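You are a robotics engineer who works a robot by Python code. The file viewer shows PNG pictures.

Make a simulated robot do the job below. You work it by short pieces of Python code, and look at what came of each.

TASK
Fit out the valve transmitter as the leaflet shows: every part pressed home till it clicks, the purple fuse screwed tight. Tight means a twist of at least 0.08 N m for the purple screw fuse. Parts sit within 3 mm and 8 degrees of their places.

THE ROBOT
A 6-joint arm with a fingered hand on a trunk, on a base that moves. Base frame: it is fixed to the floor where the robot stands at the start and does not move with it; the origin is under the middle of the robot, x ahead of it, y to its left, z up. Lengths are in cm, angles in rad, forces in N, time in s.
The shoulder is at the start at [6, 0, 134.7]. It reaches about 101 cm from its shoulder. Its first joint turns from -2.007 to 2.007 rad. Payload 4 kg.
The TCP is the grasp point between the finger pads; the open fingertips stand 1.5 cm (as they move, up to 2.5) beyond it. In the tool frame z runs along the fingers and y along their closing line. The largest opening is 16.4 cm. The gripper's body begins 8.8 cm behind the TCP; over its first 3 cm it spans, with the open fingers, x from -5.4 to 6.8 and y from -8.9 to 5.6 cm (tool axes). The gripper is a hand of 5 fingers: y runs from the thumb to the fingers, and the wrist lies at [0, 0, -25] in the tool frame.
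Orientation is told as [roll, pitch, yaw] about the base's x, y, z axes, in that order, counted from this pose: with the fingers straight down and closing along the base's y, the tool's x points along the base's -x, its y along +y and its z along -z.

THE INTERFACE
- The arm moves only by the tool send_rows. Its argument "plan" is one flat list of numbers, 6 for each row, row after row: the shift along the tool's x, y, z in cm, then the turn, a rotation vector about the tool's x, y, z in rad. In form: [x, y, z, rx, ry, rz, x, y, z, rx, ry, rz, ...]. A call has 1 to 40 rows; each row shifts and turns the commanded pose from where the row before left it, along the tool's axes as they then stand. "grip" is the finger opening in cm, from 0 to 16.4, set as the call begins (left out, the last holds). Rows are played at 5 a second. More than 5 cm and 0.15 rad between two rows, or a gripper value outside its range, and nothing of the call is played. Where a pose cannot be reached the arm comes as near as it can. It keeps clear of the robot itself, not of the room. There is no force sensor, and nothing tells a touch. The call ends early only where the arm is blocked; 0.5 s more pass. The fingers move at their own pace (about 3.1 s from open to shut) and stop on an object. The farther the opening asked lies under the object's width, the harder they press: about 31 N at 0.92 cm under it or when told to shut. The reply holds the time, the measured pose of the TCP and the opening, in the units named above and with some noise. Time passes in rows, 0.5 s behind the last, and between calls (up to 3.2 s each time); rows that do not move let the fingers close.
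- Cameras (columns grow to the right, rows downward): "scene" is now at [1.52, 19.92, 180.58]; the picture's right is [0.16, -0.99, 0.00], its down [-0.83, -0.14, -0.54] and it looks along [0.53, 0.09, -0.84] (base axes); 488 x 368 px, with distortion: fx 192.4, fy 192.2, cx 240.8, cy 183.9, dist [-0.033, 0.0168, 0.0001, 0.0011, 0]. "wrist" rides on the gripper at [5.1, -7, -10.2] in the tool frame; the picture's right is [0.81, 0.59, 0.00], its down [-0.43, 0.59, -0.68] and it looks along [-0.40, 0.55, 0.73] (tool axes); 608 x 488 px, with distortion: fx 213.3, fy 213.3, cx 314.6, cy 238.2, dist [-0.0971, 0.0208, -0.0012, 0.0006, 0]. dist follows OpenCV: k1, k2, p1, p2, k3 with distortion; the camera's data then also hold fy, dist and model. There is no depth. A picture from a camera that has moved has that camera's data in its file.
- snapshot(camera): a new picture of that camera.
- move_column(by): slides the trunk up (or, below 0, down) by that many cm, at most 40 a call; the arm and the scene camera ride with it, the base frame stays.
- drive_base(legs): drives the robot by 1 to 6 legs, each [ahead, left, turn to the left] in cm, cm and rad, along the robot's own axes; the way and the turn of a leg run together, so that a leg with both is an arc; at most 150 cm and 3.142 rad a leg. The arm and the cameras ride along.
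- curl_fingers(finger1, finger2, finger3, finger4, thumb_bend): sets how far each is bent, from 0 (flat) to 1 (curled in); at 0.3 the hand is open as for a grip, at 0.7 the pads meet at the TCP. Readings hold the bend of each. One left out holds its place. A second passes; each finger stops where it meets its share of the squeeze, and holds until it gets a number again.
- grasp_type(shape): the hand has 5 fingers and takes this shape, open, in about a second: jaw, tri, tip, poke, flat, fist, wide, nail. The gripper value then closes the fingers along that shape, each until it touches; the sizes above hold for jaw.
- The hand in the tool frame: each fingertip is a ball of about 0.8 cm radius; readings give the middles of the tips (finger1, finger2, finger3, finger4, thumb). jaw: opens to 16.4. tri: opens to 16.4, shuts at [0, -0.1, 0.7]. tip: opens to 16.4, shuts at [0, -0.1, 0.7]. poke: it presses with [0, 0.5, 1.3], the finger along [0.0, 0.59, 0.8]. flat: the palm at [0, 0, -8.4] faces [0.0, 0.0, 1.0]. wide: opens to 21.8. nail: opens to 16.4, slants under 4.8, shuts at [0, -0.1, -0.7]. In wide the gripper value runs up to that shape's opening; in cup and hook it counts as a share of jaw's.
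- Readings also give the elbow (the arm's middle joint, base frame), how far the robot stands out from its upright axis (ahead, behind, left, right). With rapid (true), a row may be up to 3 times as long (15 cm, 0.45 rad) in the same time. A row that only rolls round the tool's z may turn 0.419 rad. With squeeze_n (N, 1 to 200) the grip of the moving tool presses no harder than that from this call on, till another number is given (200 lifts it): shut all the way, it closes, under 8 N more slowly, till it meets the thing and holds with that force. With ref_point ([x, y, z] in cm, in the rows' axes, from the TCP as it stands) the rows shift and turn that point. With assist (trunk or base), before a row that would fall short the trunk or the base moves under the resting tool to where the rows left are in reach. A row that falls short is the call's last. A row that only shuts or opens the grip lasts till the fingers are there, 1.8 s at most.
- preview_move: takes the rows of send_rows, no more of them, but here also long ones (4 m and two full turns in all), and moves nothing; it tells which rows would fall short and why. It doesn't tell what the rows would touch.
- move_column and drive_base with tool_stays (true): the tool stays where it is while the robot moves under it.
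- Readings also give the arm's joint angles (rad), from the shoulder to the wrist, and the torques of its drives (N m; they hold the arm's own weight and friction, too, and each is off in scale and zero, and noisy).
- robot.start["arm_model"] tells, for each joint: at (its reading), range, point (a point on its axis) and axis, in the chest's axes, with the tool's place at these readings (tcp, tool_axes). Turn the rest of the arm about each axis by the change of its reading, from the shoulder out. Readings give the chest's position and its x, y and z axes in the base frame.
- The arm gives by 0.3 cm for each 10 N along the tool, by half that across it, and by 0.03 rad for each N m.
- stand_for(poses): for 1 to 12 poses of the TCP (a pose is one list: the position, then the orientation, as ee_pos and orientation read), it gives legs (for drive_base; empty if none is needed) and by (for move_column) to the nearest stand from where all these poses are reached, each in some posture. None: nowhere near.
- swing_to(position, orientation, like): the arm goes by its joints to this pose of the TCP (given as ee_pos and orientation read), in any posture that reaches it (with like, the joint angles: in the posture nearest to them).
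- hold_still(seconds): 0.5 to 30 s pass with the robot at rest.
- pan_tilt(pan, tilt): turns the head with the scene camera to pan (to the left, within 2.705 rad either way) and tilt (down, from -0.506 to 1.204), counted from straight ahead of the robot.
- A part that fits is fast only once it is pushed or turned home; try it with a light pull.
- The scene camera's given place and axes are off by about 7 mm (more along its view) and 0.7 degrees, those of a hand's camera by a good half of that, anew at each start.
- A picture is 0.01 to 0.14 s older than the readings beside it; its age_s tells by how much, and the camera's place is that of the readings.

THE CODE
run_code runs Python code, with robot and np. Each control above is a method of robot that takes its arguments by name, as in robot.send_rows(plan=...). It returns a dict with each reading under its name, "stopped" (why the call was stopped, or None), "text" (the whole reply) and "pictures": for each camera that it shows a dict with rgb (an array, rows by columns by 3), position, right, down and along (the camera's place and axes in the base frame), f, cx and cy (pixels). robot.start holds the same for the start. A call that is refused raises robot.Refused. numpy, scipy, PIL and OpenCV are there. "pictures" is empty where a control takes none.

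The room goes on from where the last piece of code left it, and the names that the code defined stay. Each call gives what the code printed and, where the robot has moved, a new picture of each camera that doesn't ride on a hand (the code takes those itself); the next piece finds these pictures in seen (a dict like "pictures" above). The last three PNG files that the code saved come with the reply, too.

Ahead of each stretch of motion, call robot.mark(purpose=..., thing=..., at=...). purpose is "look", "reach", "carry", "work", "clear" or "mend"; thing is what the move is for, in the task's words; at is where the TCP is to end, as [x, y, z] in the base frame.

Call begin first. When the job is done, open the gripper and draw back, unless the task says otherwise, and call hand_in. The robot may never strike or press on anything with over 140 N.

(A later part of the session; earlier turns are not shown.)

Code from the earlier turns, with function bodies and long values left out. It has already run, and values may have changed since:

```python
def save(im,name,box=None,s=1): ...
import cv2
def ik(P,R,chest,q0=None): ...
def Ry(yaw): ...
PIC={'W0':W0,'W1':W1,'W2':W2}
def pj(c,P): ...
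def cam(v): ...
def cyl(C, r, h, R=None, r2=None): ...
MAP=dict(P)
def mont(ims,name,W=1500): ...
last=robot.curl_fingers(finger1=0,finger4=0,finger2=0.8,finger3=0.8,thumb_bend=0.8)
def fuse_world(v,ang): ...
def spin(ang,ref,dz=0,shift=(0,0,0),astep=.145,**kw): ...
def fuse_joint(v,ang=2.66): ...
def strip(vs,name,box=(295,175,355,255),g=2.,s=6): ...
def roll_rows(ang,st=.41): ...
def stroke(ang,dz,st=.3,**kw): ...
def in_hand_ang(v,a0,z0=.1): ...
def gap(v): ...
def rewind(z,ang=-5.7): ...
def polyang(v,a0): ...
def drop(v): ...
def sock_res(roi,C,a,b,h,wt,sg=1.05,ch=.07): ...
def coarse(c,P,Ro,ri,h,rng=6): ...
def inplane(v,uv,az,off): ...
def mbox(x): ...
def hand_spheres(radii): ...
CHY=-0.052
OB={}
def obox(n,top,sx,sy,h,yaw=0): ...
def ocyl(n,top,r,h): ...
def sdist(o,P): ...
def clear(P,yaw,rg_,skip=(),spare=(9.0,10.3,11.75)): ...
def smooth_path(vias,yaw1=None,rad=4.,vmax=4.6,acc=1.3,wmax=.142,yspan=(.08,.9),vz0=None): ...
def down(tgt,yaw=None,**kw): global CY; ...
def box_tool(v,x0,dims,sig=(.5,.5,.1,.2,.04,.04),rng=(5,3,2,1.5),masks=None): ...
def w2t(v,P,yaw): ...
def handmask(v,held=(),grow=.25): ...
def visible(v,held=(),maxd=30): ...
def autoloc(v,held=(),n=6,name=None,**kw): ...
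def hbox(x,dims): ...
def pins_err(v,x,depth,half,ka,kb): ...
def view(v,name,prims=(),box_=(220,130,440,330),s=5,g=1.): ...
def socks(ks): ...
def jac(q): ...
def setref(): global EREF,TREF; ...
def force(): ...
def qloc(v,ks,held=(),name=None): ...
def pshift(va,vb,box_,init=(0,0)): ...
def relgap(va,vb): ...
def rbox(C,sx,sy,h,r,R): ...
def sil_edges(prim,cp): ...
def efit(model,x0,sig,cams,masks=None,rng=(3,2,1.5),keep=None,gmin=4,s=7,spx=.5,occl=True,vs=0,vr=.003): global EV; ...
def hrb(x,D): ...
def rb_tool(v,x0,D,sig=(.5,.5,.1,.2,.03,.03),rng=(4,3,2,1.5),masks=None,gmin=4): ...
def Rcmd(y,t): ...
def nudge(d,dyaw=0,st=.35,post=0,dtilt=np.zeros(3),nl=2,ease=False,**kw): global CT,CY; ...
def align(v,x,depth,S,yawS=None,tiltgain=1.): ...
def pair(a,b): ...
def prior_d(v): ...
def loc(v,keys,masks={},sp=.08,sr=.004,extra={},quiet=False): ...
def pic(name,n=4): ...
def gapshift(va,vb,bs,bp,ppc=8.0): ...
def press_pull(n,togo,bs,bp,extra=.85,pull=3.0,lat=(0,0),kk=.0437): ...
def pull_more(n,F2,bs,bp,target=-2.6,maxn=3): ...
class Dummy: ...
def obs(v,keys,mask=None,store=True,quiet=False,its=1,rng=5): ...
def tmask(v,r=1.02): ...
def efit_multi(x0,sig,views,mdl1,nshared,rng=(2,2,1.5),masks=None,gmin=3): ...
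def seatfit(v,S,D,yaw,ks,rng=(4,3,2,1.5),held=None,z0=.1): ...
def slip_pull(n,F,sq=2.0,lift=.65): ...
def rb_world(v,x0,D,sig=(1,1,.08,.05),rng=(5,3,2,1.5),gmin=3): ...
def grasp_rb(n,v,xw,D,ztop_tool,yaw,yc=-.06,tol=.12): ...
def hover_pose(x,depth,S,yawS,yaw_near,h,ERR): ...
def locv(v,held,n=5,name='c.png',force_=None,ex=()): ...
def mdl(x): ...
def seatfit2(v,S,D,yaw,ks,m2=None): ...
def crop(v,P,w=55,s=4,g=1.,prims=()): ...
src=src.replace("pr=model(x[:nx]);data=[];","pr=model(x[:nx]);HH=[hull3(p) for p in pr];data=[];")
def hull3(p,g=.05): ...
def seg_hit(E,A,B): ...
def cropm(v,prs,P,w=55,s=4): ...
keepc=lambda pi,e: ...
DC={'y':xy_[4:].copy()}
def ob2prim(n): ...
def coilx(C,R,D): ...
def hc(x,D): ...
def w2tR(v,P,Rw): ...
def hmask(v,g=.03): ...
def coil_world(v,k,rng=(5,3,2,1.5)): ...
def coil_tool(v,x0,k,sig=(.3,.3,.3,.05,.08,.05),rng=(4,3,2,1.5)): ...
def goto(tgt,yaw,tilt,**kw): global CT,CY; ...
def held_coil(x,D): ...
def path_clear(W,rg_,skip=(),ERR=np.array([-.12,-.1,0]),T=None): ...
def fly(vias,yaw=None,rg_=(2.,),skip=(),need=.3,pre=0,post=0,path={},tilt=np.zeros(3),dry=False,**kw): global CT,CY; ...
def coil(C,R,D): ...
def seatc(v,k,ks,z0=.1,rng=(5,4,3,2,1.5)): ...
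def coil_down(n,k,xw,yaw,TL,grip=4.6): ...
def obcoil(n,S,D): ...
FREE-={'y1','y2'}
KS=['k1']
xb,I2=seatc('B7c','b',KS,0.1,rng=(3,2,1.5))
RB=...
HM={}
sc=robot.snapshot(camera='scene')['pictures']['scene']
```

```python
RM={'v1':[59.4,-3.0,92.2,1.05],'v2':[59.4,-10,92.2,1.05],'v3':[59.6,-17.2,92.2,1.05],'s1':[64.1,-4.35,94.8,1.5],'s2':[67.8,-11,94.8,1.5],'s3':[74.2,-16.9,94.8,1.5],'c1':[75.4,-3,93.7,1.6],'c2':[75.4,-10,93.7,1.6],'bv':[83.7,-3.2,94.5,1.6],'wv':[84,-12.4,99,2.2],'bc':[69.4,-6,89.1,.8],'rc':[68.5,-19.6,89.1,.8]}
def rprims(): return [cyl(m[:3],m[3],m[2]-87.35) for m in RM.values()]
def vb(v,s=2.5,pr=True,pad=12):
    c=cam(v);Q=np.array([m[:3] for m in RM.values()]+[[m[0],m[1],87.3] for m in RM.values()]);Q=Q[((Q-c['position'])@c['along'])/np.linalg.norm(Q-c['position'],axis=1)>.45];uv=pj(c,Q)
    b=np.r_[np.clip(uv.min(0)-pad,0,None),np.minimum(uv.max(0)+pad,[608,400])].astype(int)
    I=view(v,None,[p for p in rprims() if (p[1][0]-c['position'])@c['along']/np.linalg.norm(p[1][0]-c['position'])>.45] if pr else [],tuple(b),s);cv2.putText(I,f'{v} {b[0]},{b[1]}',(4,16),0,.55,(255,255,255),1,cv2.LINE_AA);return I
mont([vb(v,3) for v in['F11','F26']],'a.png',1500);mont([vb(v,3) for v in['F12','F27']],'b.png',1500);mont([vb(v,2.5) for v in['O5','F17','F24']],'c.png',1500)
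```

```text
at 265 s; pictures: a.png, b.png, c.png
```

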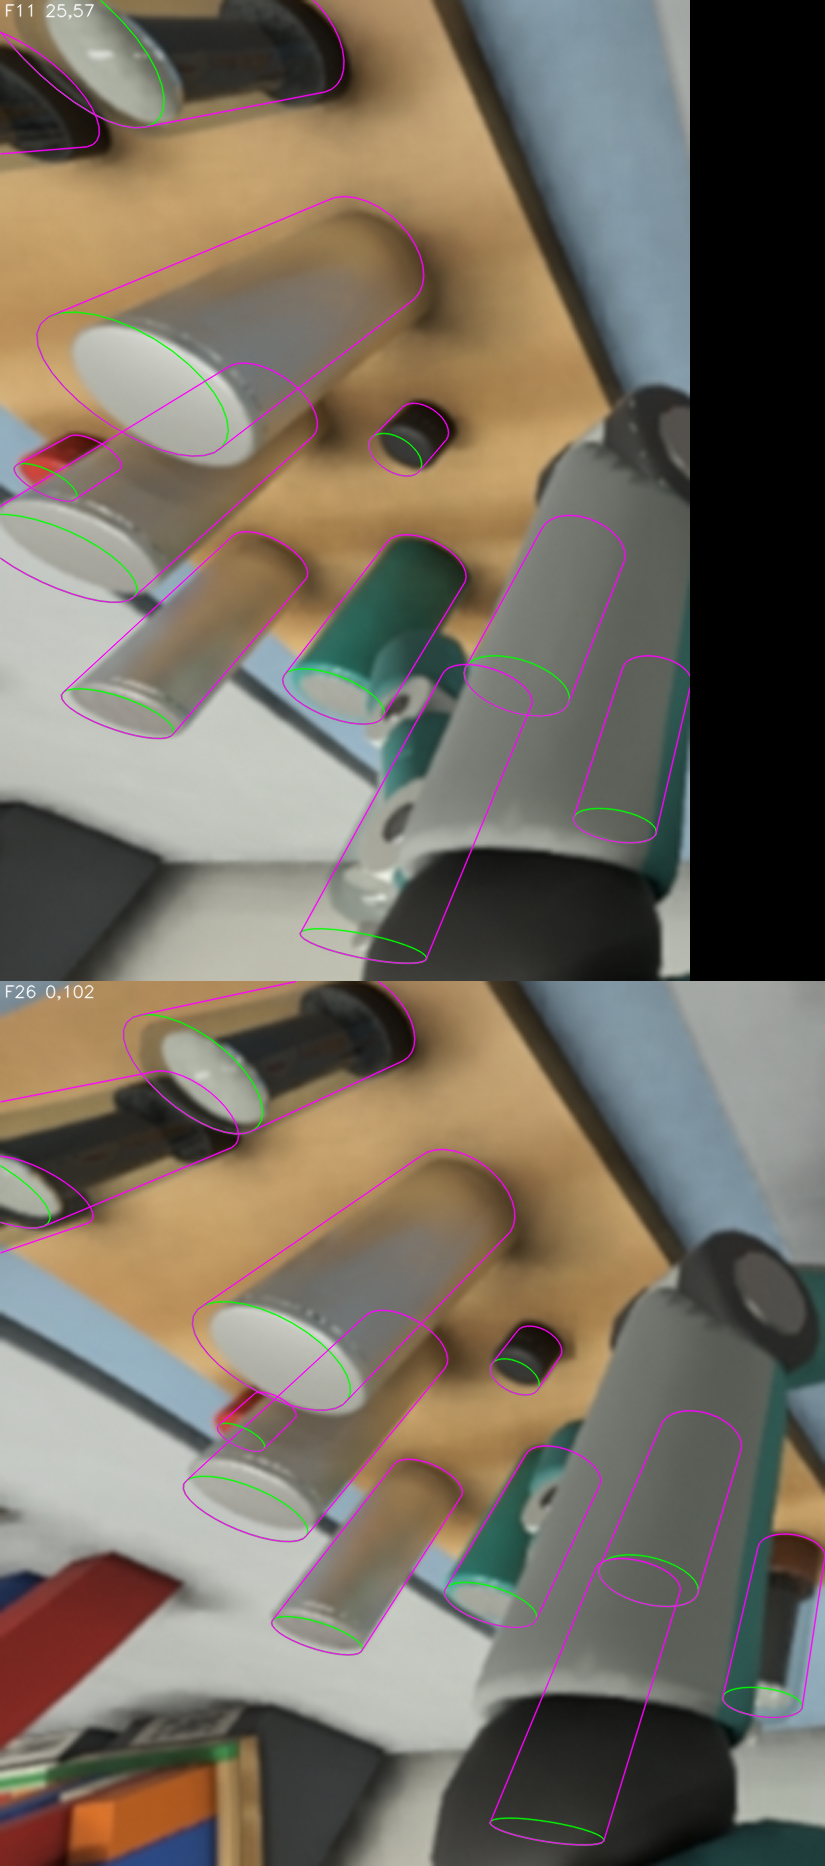

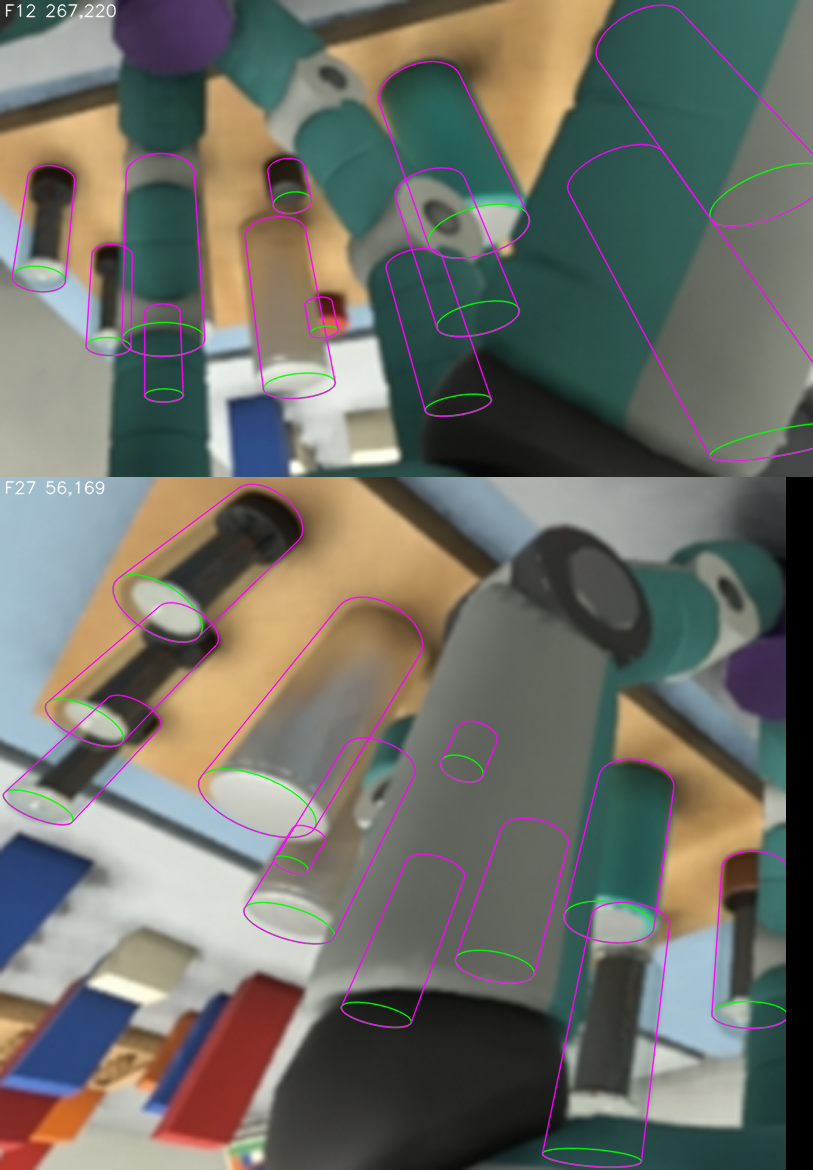

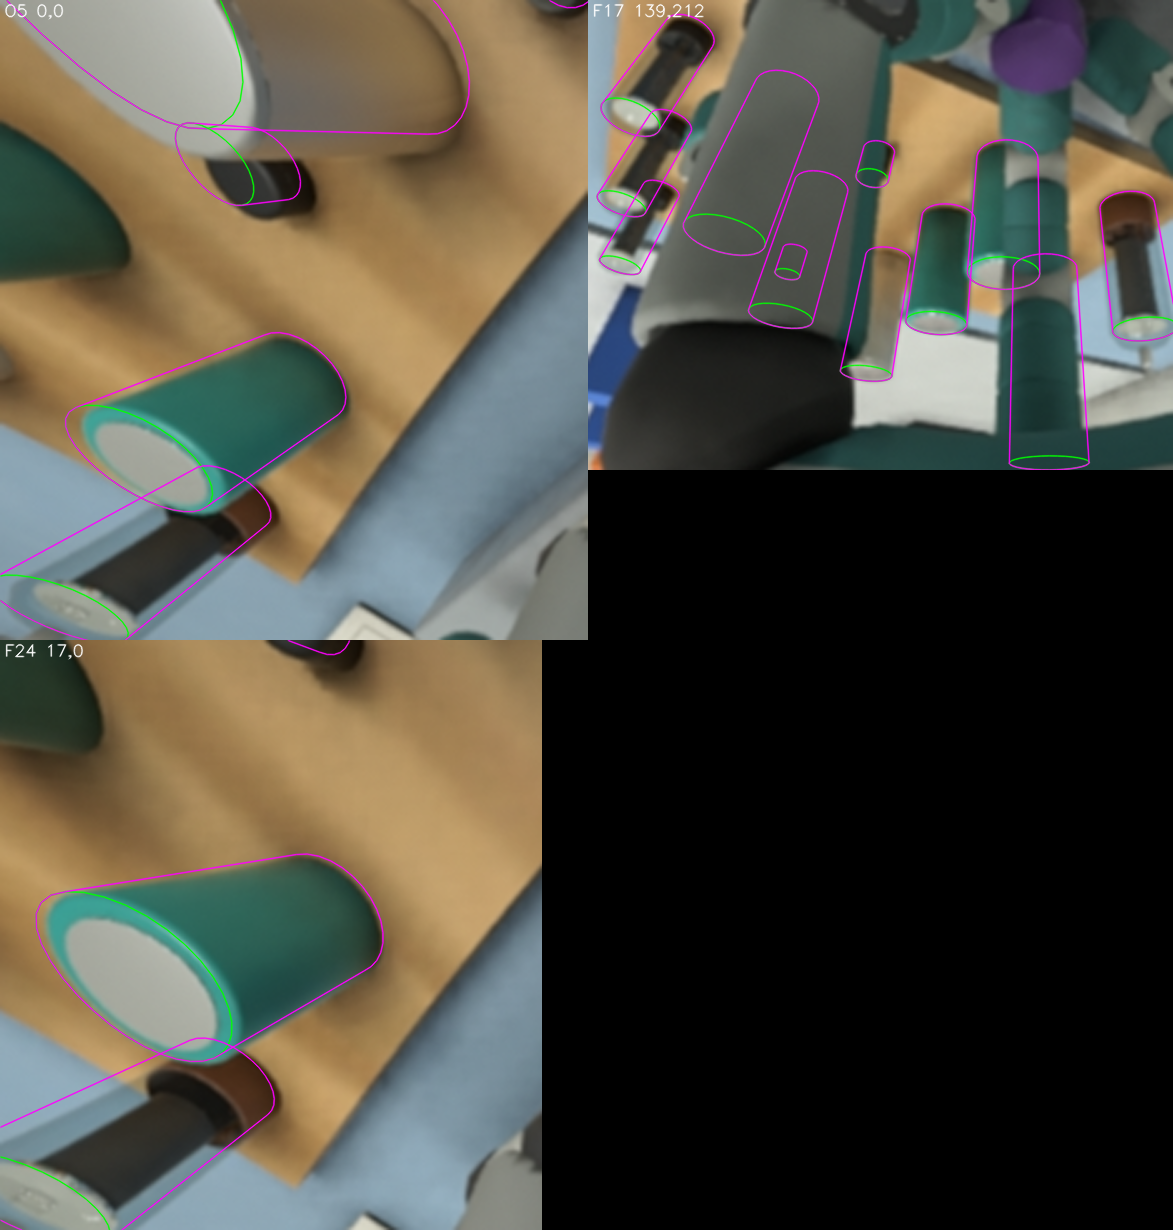

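```python
P=np.array([59.4,-3.0,89.8])
mont([crop(v,P,w=w,s=s,g=1.2) for v,w,s in[('F26',62,6),('F27',47,8),('F8',62,6),('F7',53,7)]],'a.png',1520)
mont([crop(v,P,w=w,s=s,g=1.2) for v,w,s in[('F17',41,9),('F21',37,10),('F12',37,10),('B7c',37,10)]],'b.png',1520)
```

```text
at 265 s; pictures: a.png, b.png
```

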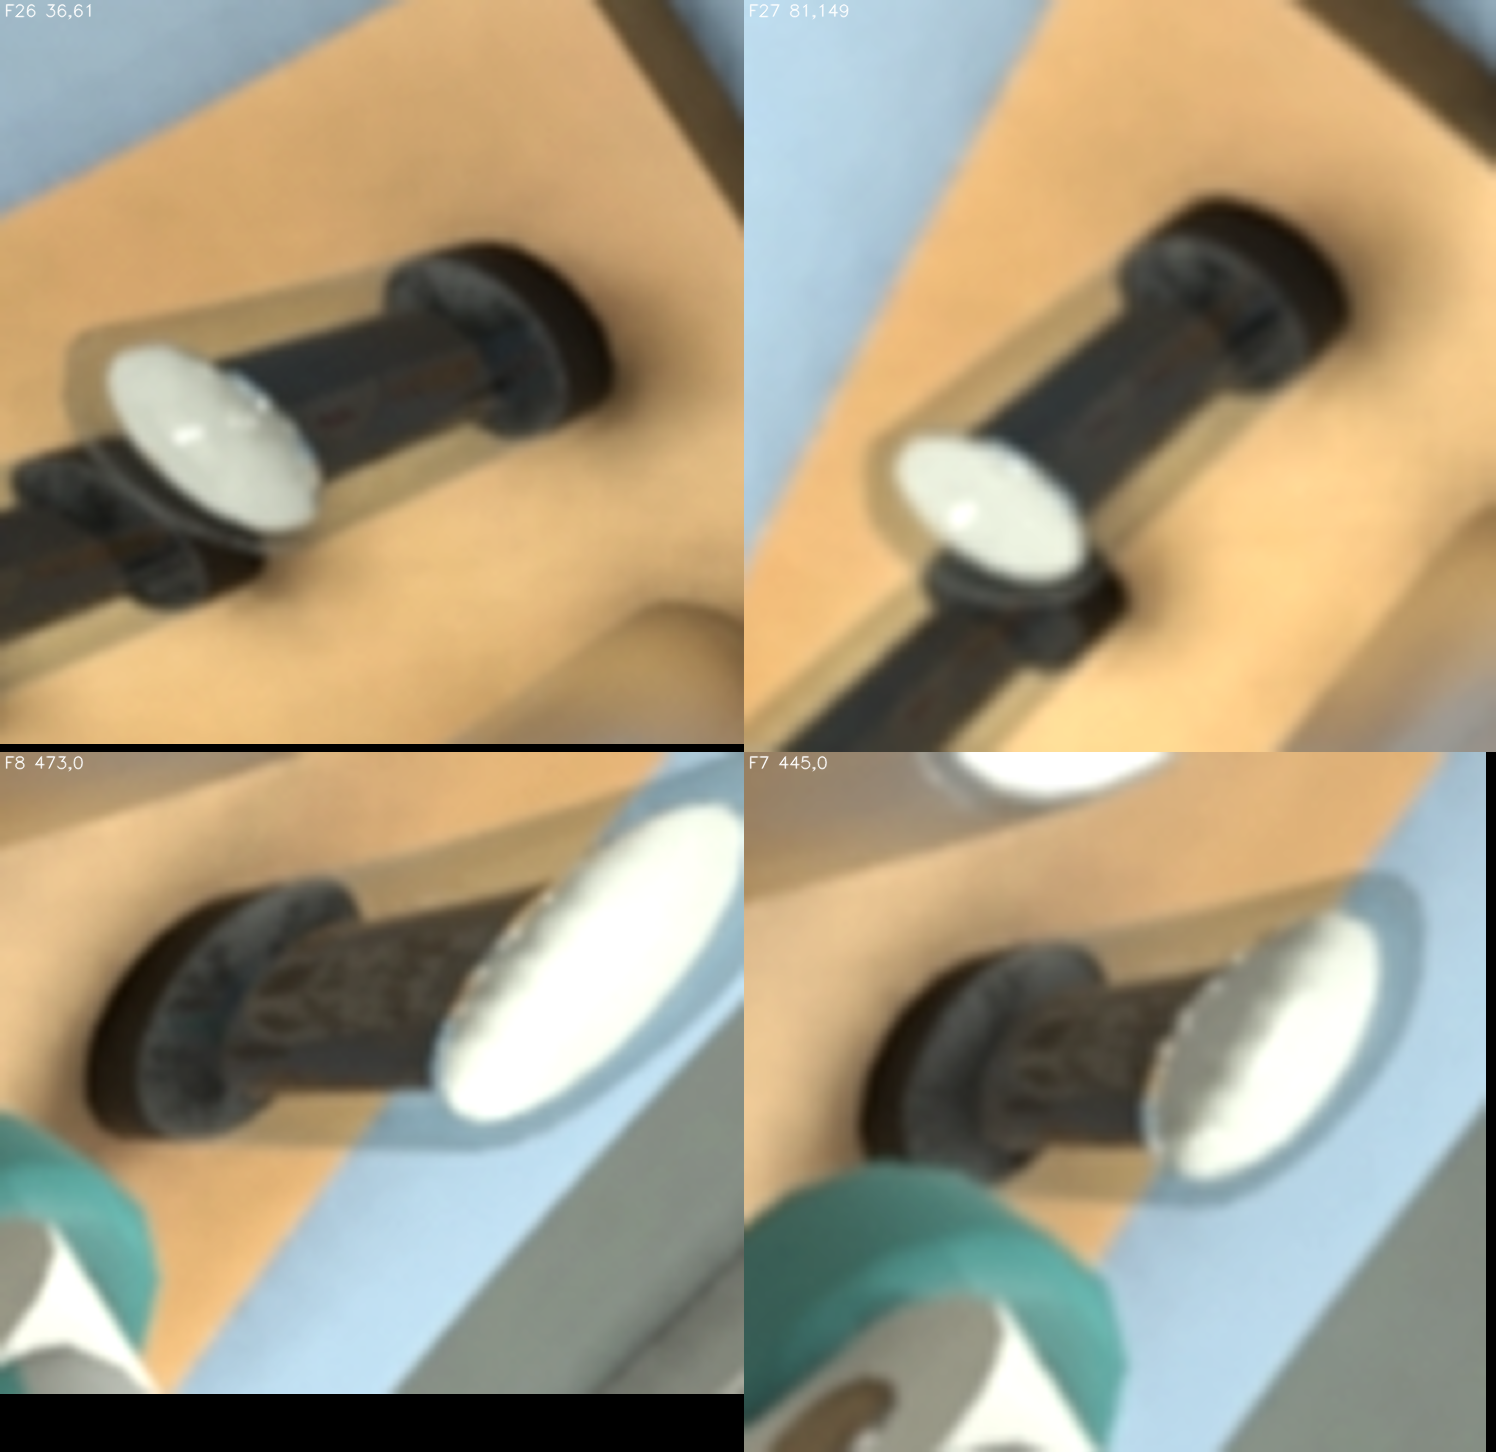

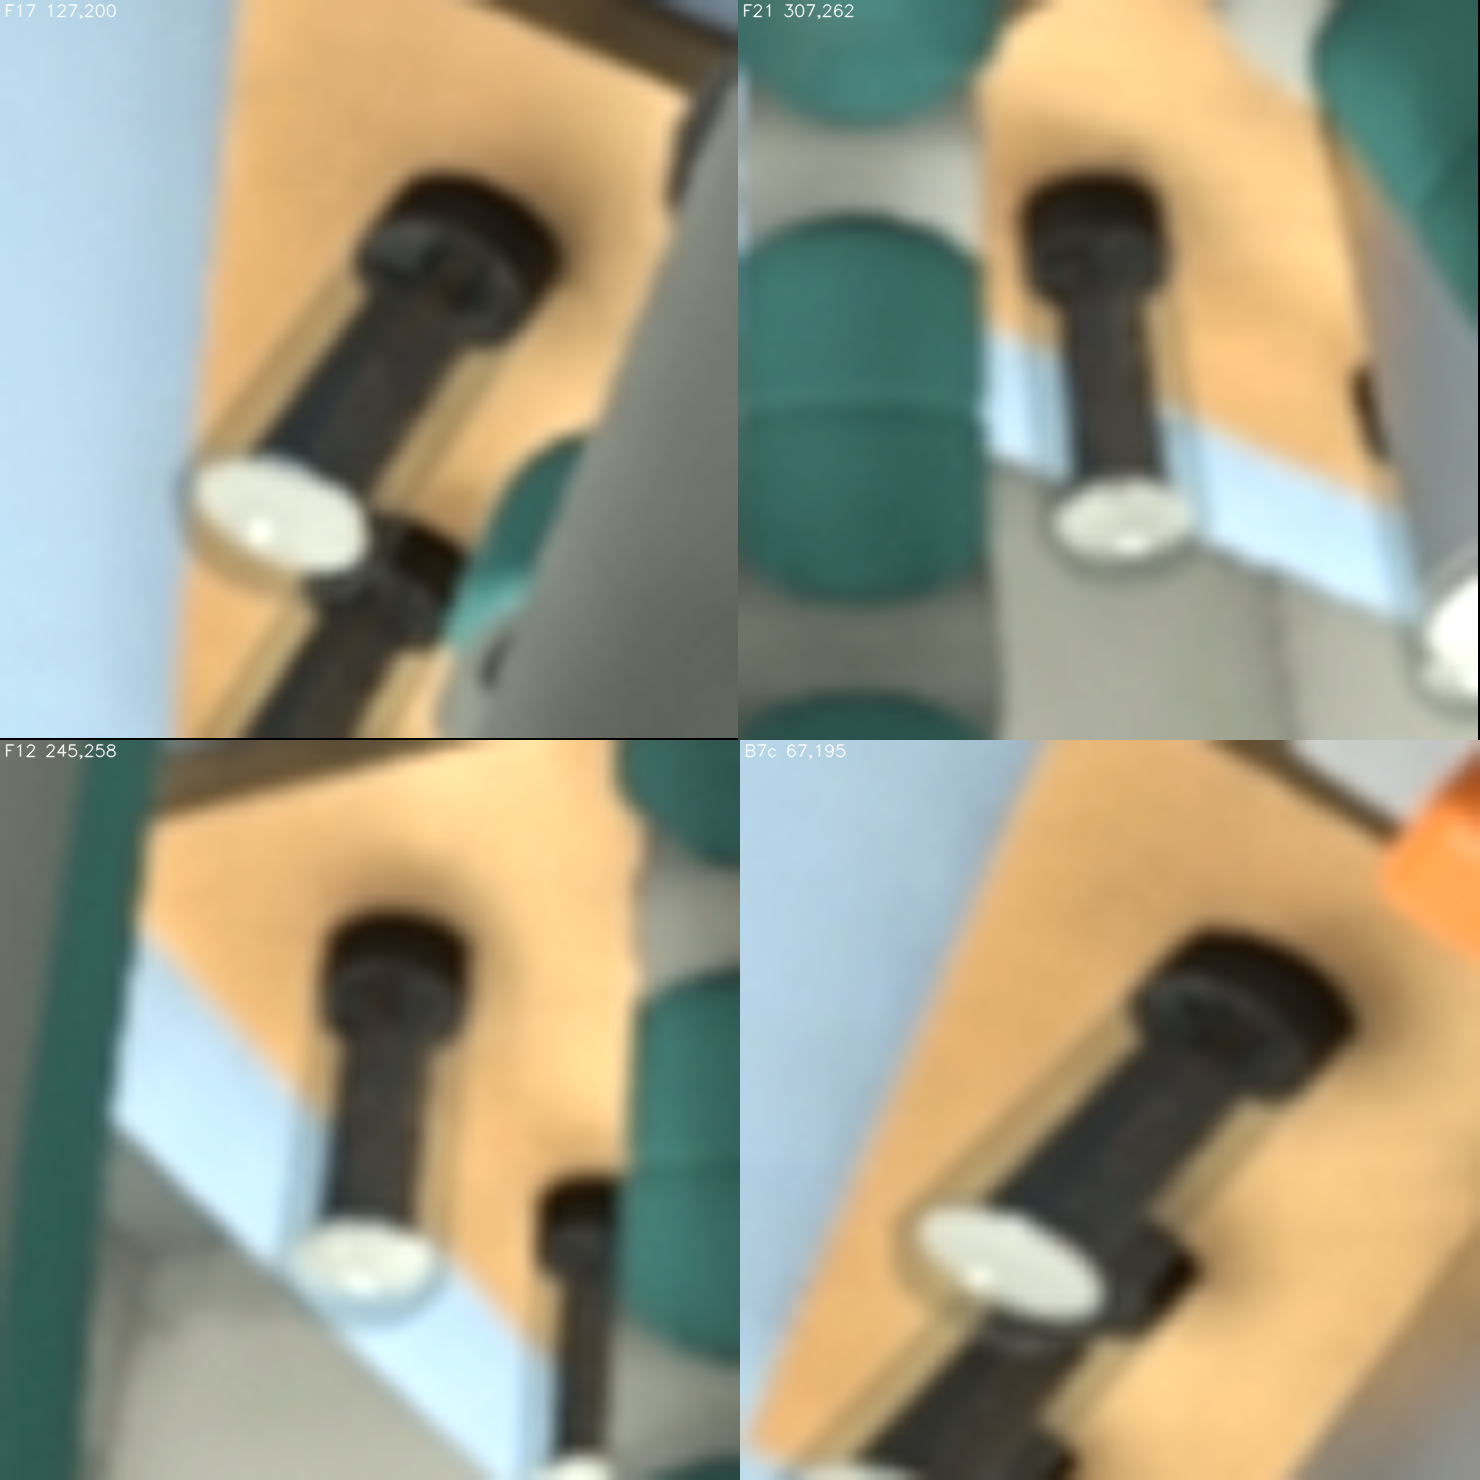

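```python
src=src.replace("for j,H3 in enumerate(HH) if j!=pi)","for j,H3 in enumerate(HH) if j!=pi and len(pr[j])<6)");exec(src)
def rcyl(C,r,h,rr,R=None,clear_=False,r2=None):
    R=np.eye(3) if R is None else R;c=cyl(np.array(C)-R[:,2]*rr,r-rr,max(h-2*rr,.005),R,None if r2 is None else r2-rr);return ('sil',c[1],c[2],c[3],rr)+((1,) if clear_ else ())
def valve(F,R,D):
    "F foot centre; D=(rb,hb,rc,rg,hg,rglass,H,rr)"
    rb,hb,rc,rg_,hg,rgl,H,rr=D[:8];F=np.array(F);z=R[:,2]
    return [rcyl(F+z*hb,rb,hb,.05,R),rcyl(F+z*(hg-.05),rc,hg-hb-.05,.01,R),rcyl(F+z*(hg+.13),rg_,.26,.13,R),rcyl(F+z*H,rgl,H-hb+.3,rr,R,True)]
keepv=lambda pi,e: not((pi==1 and e[0]==e[2]) or (pi==3 and e[0]==e[2]=='b'))
vs_=['F26','F27','F7','F17','F21','F12','B7c','F11'];ms=[hmask(v) for v in vs_]
x0=[59.45,-3.0,87.35,1.0,.75,.52,.76,4.65,.95,4.95,.25]
x,e,I=efit3(lambda x:valve(x[:3],np.eye(3),x[3:]),x0,[.3,.3,.15,.1,.2,.1,.1,.3,.1,.3,.1],[cam(v) for v in vs_],masks=ms,rng=(4,3,2,1.5,1.2),keep=keepv,vs=.08,vr=.004,s=5,gmin=3)
print(x,e);mont(I,'a.png');DV=x[3:].copy();XV={'v1':x[:3].copy()}
```

```text
[59.545 -3.006 87.376  1.021  0.938  0.598  0.828  4.494  1.027  5.002  0.385] (0.14, 1237)
at 265 s; pictures: a.png
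```

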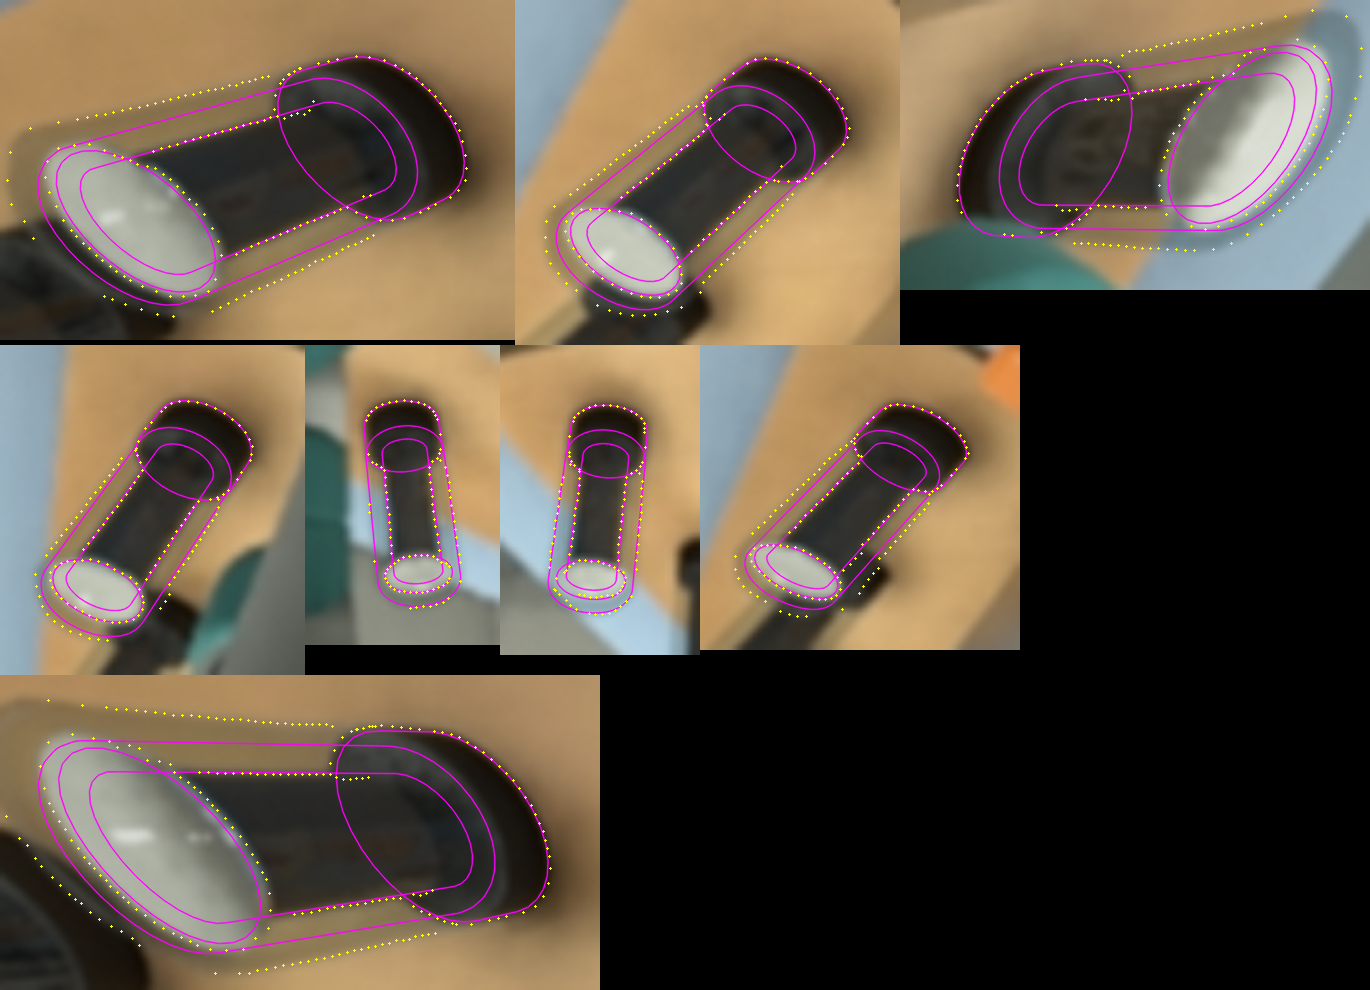

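```python
Is=[];ZB=87.37
for k,vs_ in[('v2',['F21','F26','F27','F17','B7c']),('v3',['F27','F17','B7c','B4'])]:
    x,e,I=efit3(lambda x:valve([x[0],x[1],ZB],np.eye(3),DV),[59.55,RM[k][1]],[.4,.4],[cam(v) for v in vs_],masks=[hmask(v) for v in vs_],rng=(4,3,2,1.5),keep=keepv,vs=.05,vr=.003,s=4,gmin=3);print(k,x,e);XV[k]=np.r_[x,ZB];Is+=I
mont(Is,'a.png');Is=[];RF={}
for k,vs_,x0 in[('s1',['F11','F26','F27','B7c','O5','Y4'],[64.3,-4.3,94.7,1.4]),('s2',['F11','F26','F12','B7c','F27'],[67.7,-11,94.7,1.4]),('s3',['F11','F26','F17'],[74.3,-16.9,94.7,1.4]),('c1',['F24','O5','O8','F27','F12'],[75.5,-3,93.6,1.55]),('c2',['F11','F17','F26'],[75.4,-10,93.6,1.55]),('bc',['F11','F26','F21','F12','O5'],[69.5,-6,88.9,.8])]:
    x,e,I=efit3(lambda x:[rcyl(x[:3],x[3],x[2]-ZB,.12)],x0,[.4,.4,.3,.15],[cam(v) for v in vs_],masks=[hmask(v) for v in vs_],rng=(5,4,3,2,1.5),vs=.05,vr=.003,s=3,gmin=3);print(k,x,e);RF[k]=x;Is+=I
mont(Is,'b.png')
```

```text
v2 [ 59.507 -10.011] (0.17, 546)
v3 [ 59.673 -17.106] (0.2, 329)
s1 [64.446 -4.289 94.686  1.55 ] (0.09, 711)
s2 [ 67.634 -10.461  94.7     1.563] (0.12, 364)
s3 [ 74.201 -16.914  94.682   1.55 ] (0.08, 253)
c1 [75.472 -2.891 93.586  1.637] (0.14, 593)
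c2 [75.42  -9.978 93.6    1.611] (0.11, 136)
bc [69.289 -5.658 88.925  0.852] (0.1, 185)
at 265 s; pictures: a.png, b.png
```

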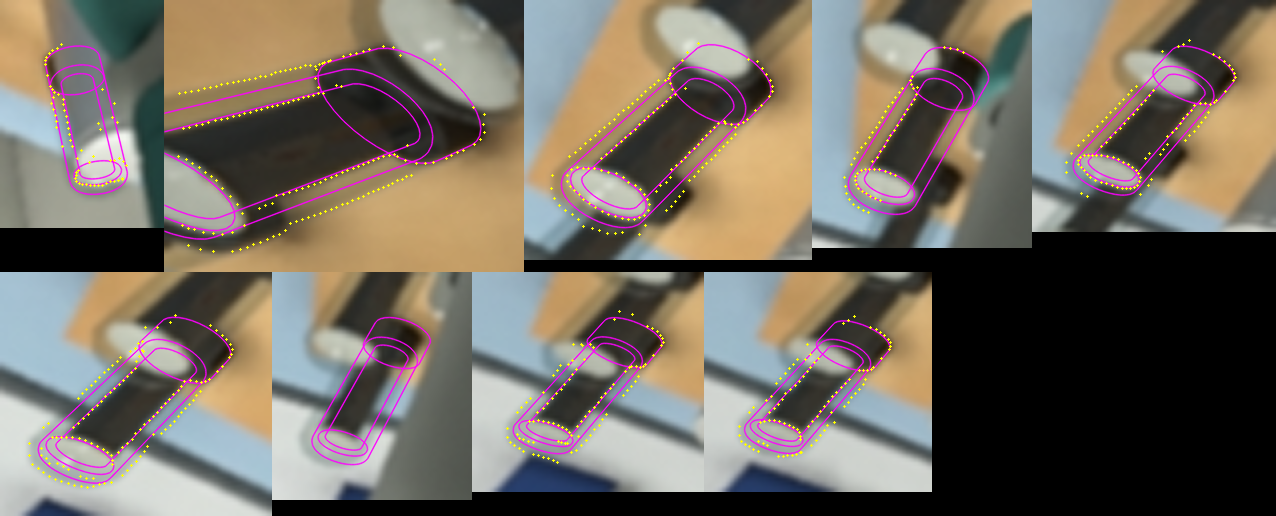

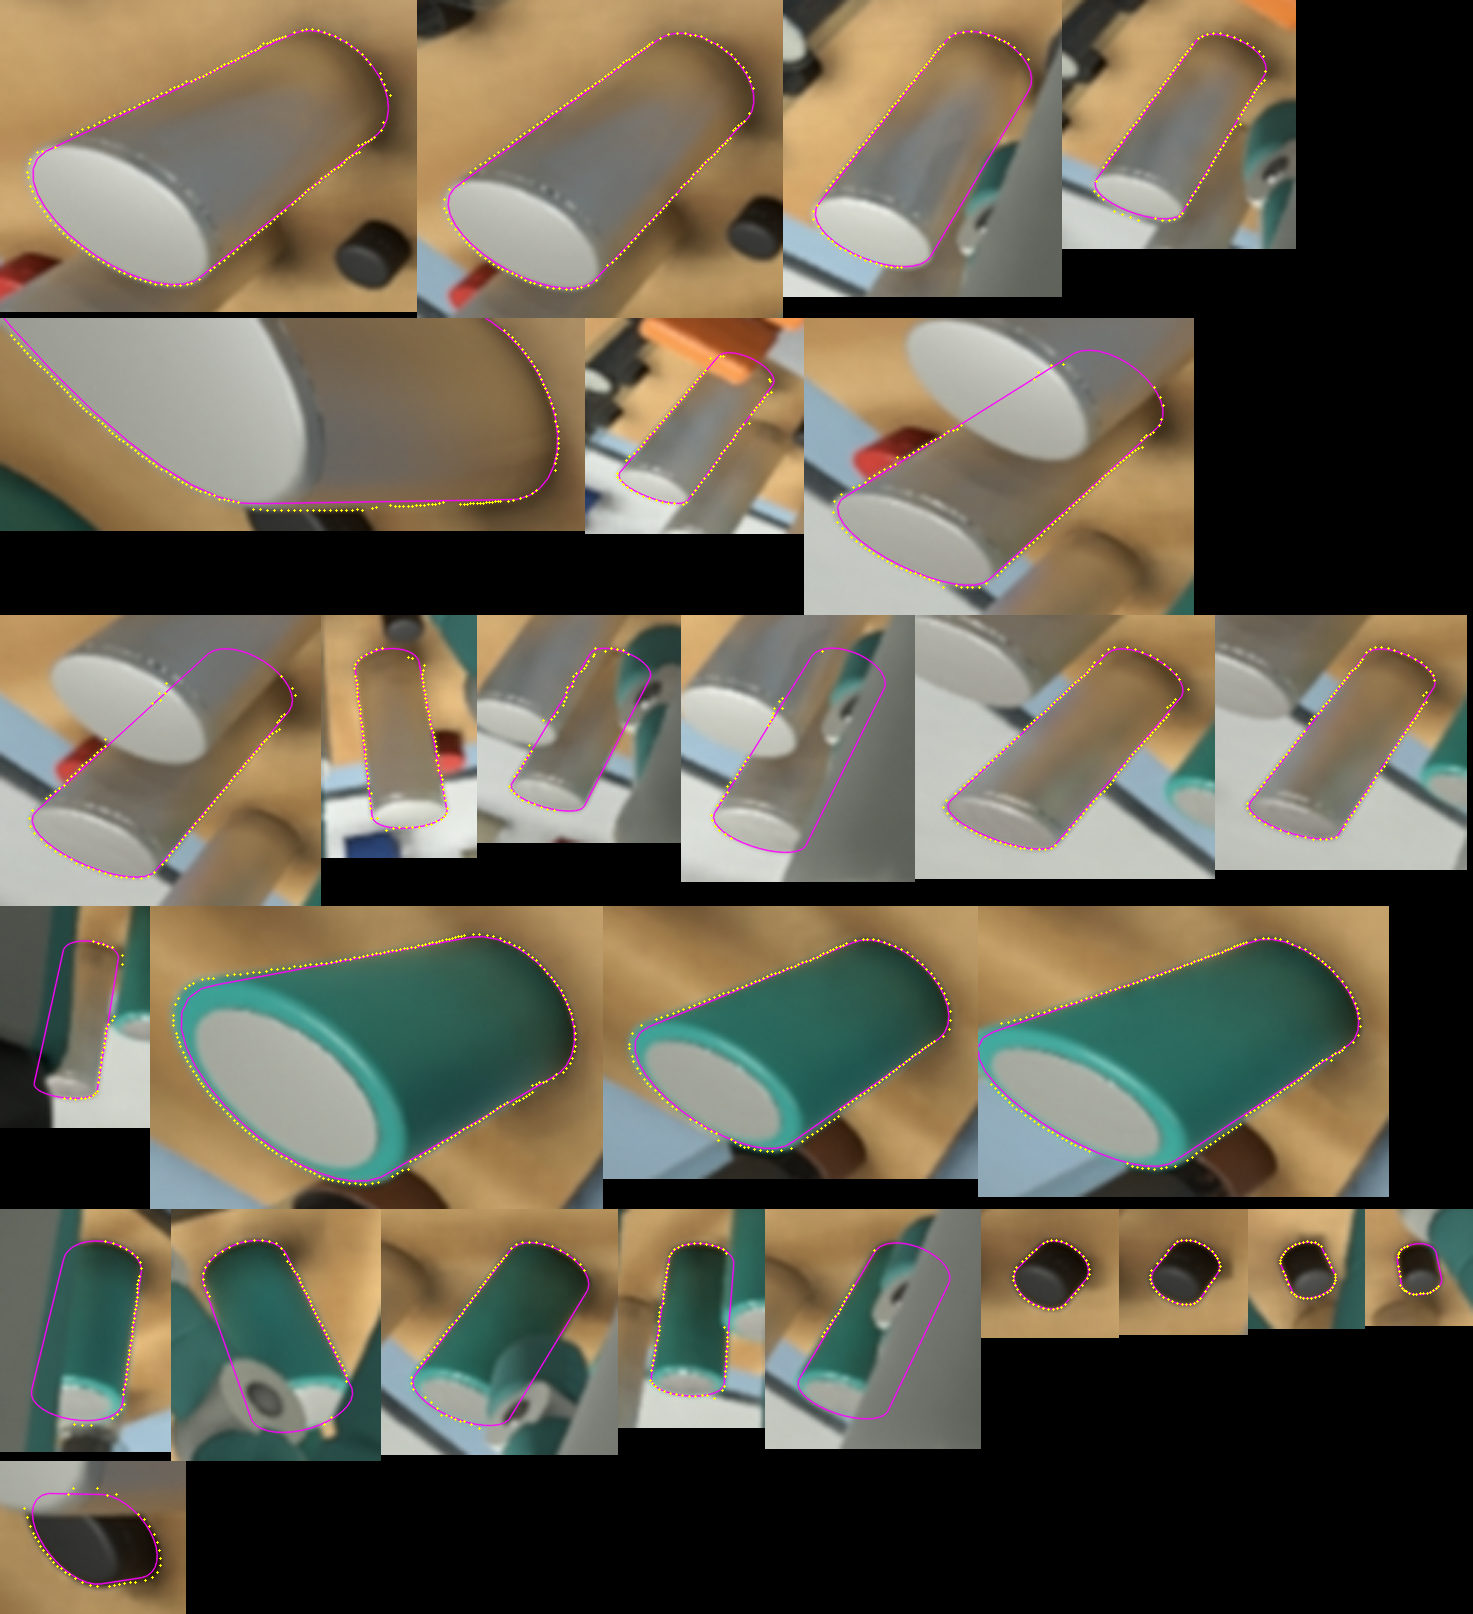

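```python
HELD=None;FREE-={'b1','b2'};S,_=pair('b1','b2');obcoil('p_b',S,DC['b'])
for k,x in XV.items(): ocyl(k,x+[0,0,5.02],1.05,5.02)
for k,x in RF.items(): ocyl(k,x[:3],x[3]+.02,x[2]-ZB)
ocyl('bv',[83.7,-3.1,95.8],1.7,8.4);ocyl('wv',[84,-12.4,99.2],2.3,11.8);ocyl('rc',[68.6,-19.3,89.3],1.1,2)
for n in['s_o1f','s_o1b','s_o2f','s_o2b','s_w1f','s_w1b','s_w2f','s_w2b','s_r1','s_r2','s_y1','s_y2','s_b1','s_b2','s_pur']: OB.pop(n,None)
for n in('p_o1','p_o2'): o=OB[n];obox(n,o[1]+[0,0,1],3.6,1.4,3.2,CHY)
CHEST=np.array(last['chest position'])
def yawscan(P,rg_,skip,ys=np.arange(-4.6,1.01,.2)):
    return ' '.join(f'{y:.1f}:{clear(np.array(P),y,rg_,skip,spare=(9.4,10.5,11.75))[0]:.1f}' for y in ys)
OB1=dict(OB)
for k,sk in(('v1','k3'),('v2','k2'),('v3','k1')):
    P=XV[k]+[0,0,4.55];print(k,yawscan(P,(1.8,2.45),[k,'rboard']));q,e=ik(P,Ry(-1.57),CHEST);print('   ik',q,round(e,3))
    P=MAP[sk]+[0,0,4.55];print(sk,yawscan(P,(1.8,2.3),[]));q,e=ik(P,Ry(-1.57),CHEST);print('   ik',q,round(e,3))
    del OB[k];ocyl('p_'+sk,MAP[sk]+[0,0,5.02],1.05,5.02)
OB.clear();OB.update(OB1)
for k,P in[('s3',[74.2,-16.9,94]),('bv',[83.7,-3.1,93.5]),('wv',[84,-12.4,96.5]),('rc',[68.6,-19.3,88.8]),('rc',[68.6,-19.3,100]),('wvup',[84,-12.4,108]),('s3up',[74.2,-16.9,106])]:
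    q,e=ik(np.array(P,float),Ry(-1.57),CHEST);print(k,q,round(e,3))
```

```text
v1 -4.6:-0.9 -4.4:-1.0 -4.2:-2.2 -4.0:-0.4 -3.8:0.6 -3.6:0.6 -3.4:1.1 -3.2:0.8 -3.0:-0.1 -2.8:-0.9 -2.6:-1.5 -2.4:-1.7 -2.2:-1.3 -2.0:-1.0 -1.8:-0.7 -1.6:-0.7 -1.4:-1.4 -1.2:-1.7 -1.0:-1.4 -0.8:-0.7 -0.6:-0.7 -0.4:-2.1 -0.2:-0.0 0.0:0.6 0.2:0.7 0.4:1.2 0.6:0.7 0.8:-0.2 1.0:-1.0
   ik [ 0.698  0.688  0.     2.003 -0.003  0.452 -0.696] 0.0
k3 -4.6:0.1 -4.4:-0.0 -4.2:-0.6 -4.0:-0.3 -3.8:0.3 -3.6:0.5 -3.4:1.6 -3.2:0.6 -3.0:-0.6 -2.8:-0.6 -2.6:-0.6 -2.4:-0.0 -2.2:0.7 -2.0:0.0 -1.8:0.0 -1.6:1.2 -1.4:1.5 -1.2:1.4 -1.0:1.4 -0.8:1.0 -0.6:0.4 -0.4:-0.7 -0.2:-0.2 0.0:0.4 0.2:0.6 0.4:1.8 0.6:0.3 0.8:-0.5 1.0:-0.6
   ik [-0.193  0.459  0.     2.214 -0.002  0.47   0.193] 0.0
v2 -4.6:0.7 -4.4:1.2 -4.2:0.7 -4.0:0.2 -3.8:-0.2 -3.6:-1.6 -3.4:-1.5 -3.2:-0.1 -3.0:0.6 -2.8:-0.8 -2.6:-1.4 -2.4:-0.8 -2.2:0.5 -2.0:0.9 -1.8:1.2 -1.6:0.4 -1.4:0.1 -1.2:0.1 -1.0:0.5 -0.8:0.7 -0.6:1.4 -0.4:0.6 -0.2:0.1 0.0:-0.5 0.2:-1.7 0.4:-1.3 0.6:0.2 0.8:0.4 1.0:-0.9
   ik [ 0.804  0.763  0.     1.839 -0.003  0.539 -0.802] 0.0
k2 -4.6:0.1 -4.4:-0.5 -4.2:-0.5 -4.0:-0.4 -3.8:1.4 -3.6:1.0 -3.4:0.5 -3.2:0.3 -3.0:-0.6 -2.8:0.1 -2.6:0.9 -2.4:0.1 -2.2:1.3 -2.0:0.9 -1.8:0.9 -1.6:1.9 -1.4:2.0 -1.2:1.6 -1.0:1.1 -0.8:-0.1 -0.6:-0.5 -0.4:-0.5 -0.2:-0.2 0.0:1.7 0.2:0.8 0.4:0.5 0.6:0.2 0.8:-0.7 1.0:0.3
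   ik [-0.041  0.441  0.     2.247 -0.002  0.455  0.042] 0.0
v3 -4.6:0.3 -4.4:2.4 -4.2:2.7 -4.0:1.8 -3.8:1.2 -3.6:1.0 -3.4:0.3 -3.2:1.7 -3.0:-0.1 -2.8:-2.1 -2.6:-0.9 -2.4:0.3 -2.2:-0.5 -2.0:1.1 -1.8:3.0 -1.6:2.6 -1.4:2.6 -1.2:3.0 -1.0:3.7 -0.8:3.9 -0.6:3.1 -0.4:2.6 -0.2:1.6 0.0:1.2 0.2:0.8 0.4:0.5 0.6:1.5 0.8:-0.4 1.0:-2.4
   ik [ 0.888  0.86   0.     1.635 -0.002  0.646 -0.887] 0.0
k1 -4.6:0.1 -4.4:-0.4 -4.2:-0.7 -4.0:-0.3 -3.8:0.3 -3.6:0.7 -3.4:0.5 -3.2:0.7 -3.0:0.8 -2.8:-0.4 -2.6:-0.6 -2.4:0.1 -2.2:1.4 -2.0:-0.4 -1.8:-0.1 -1.6:1.6 -1.4:1.7 -1.2:1.6 -1.0:1.0 -0.8:0.7 -0.6:-0.3 -0.4:-0.6 -0.2:-0.2 0.0:0.4 0.2:0.7 0.4:0.5 0.6:0.7 0.8:0.8 1.0:-0.6
   ik [ 0.114  0.44   0.     2.248 -0.002  0.454 -0.113] 0.0
s3 [ 0.717  1.051  0.     1.188 -0.002  0.904 -0.716] 0.0
bv [ 0.465  1.066  0.     1.173 -0.002  0.903 -0.465] 0.0
wv [ 0.579  1.182  0.     0.866 -0.002  1.094 -0.579] 0.0
rc [ 0.802  1.088  0.     1.272 -0.002  0.782 -0.801] 0.0
rc [ 0.802  0.881  0.     1.337 -0.002  0.924 -0.802] 0.0
wvup [ 0.579  1.025  0.     0.86  -0.001  1.257 -0.579] 0.0
s3up [ 0.716  0.862  0.     1.206 -0.002  1.075 -0.716] 0.0
at 265 s; pictures: none, as the robot has not moved
```

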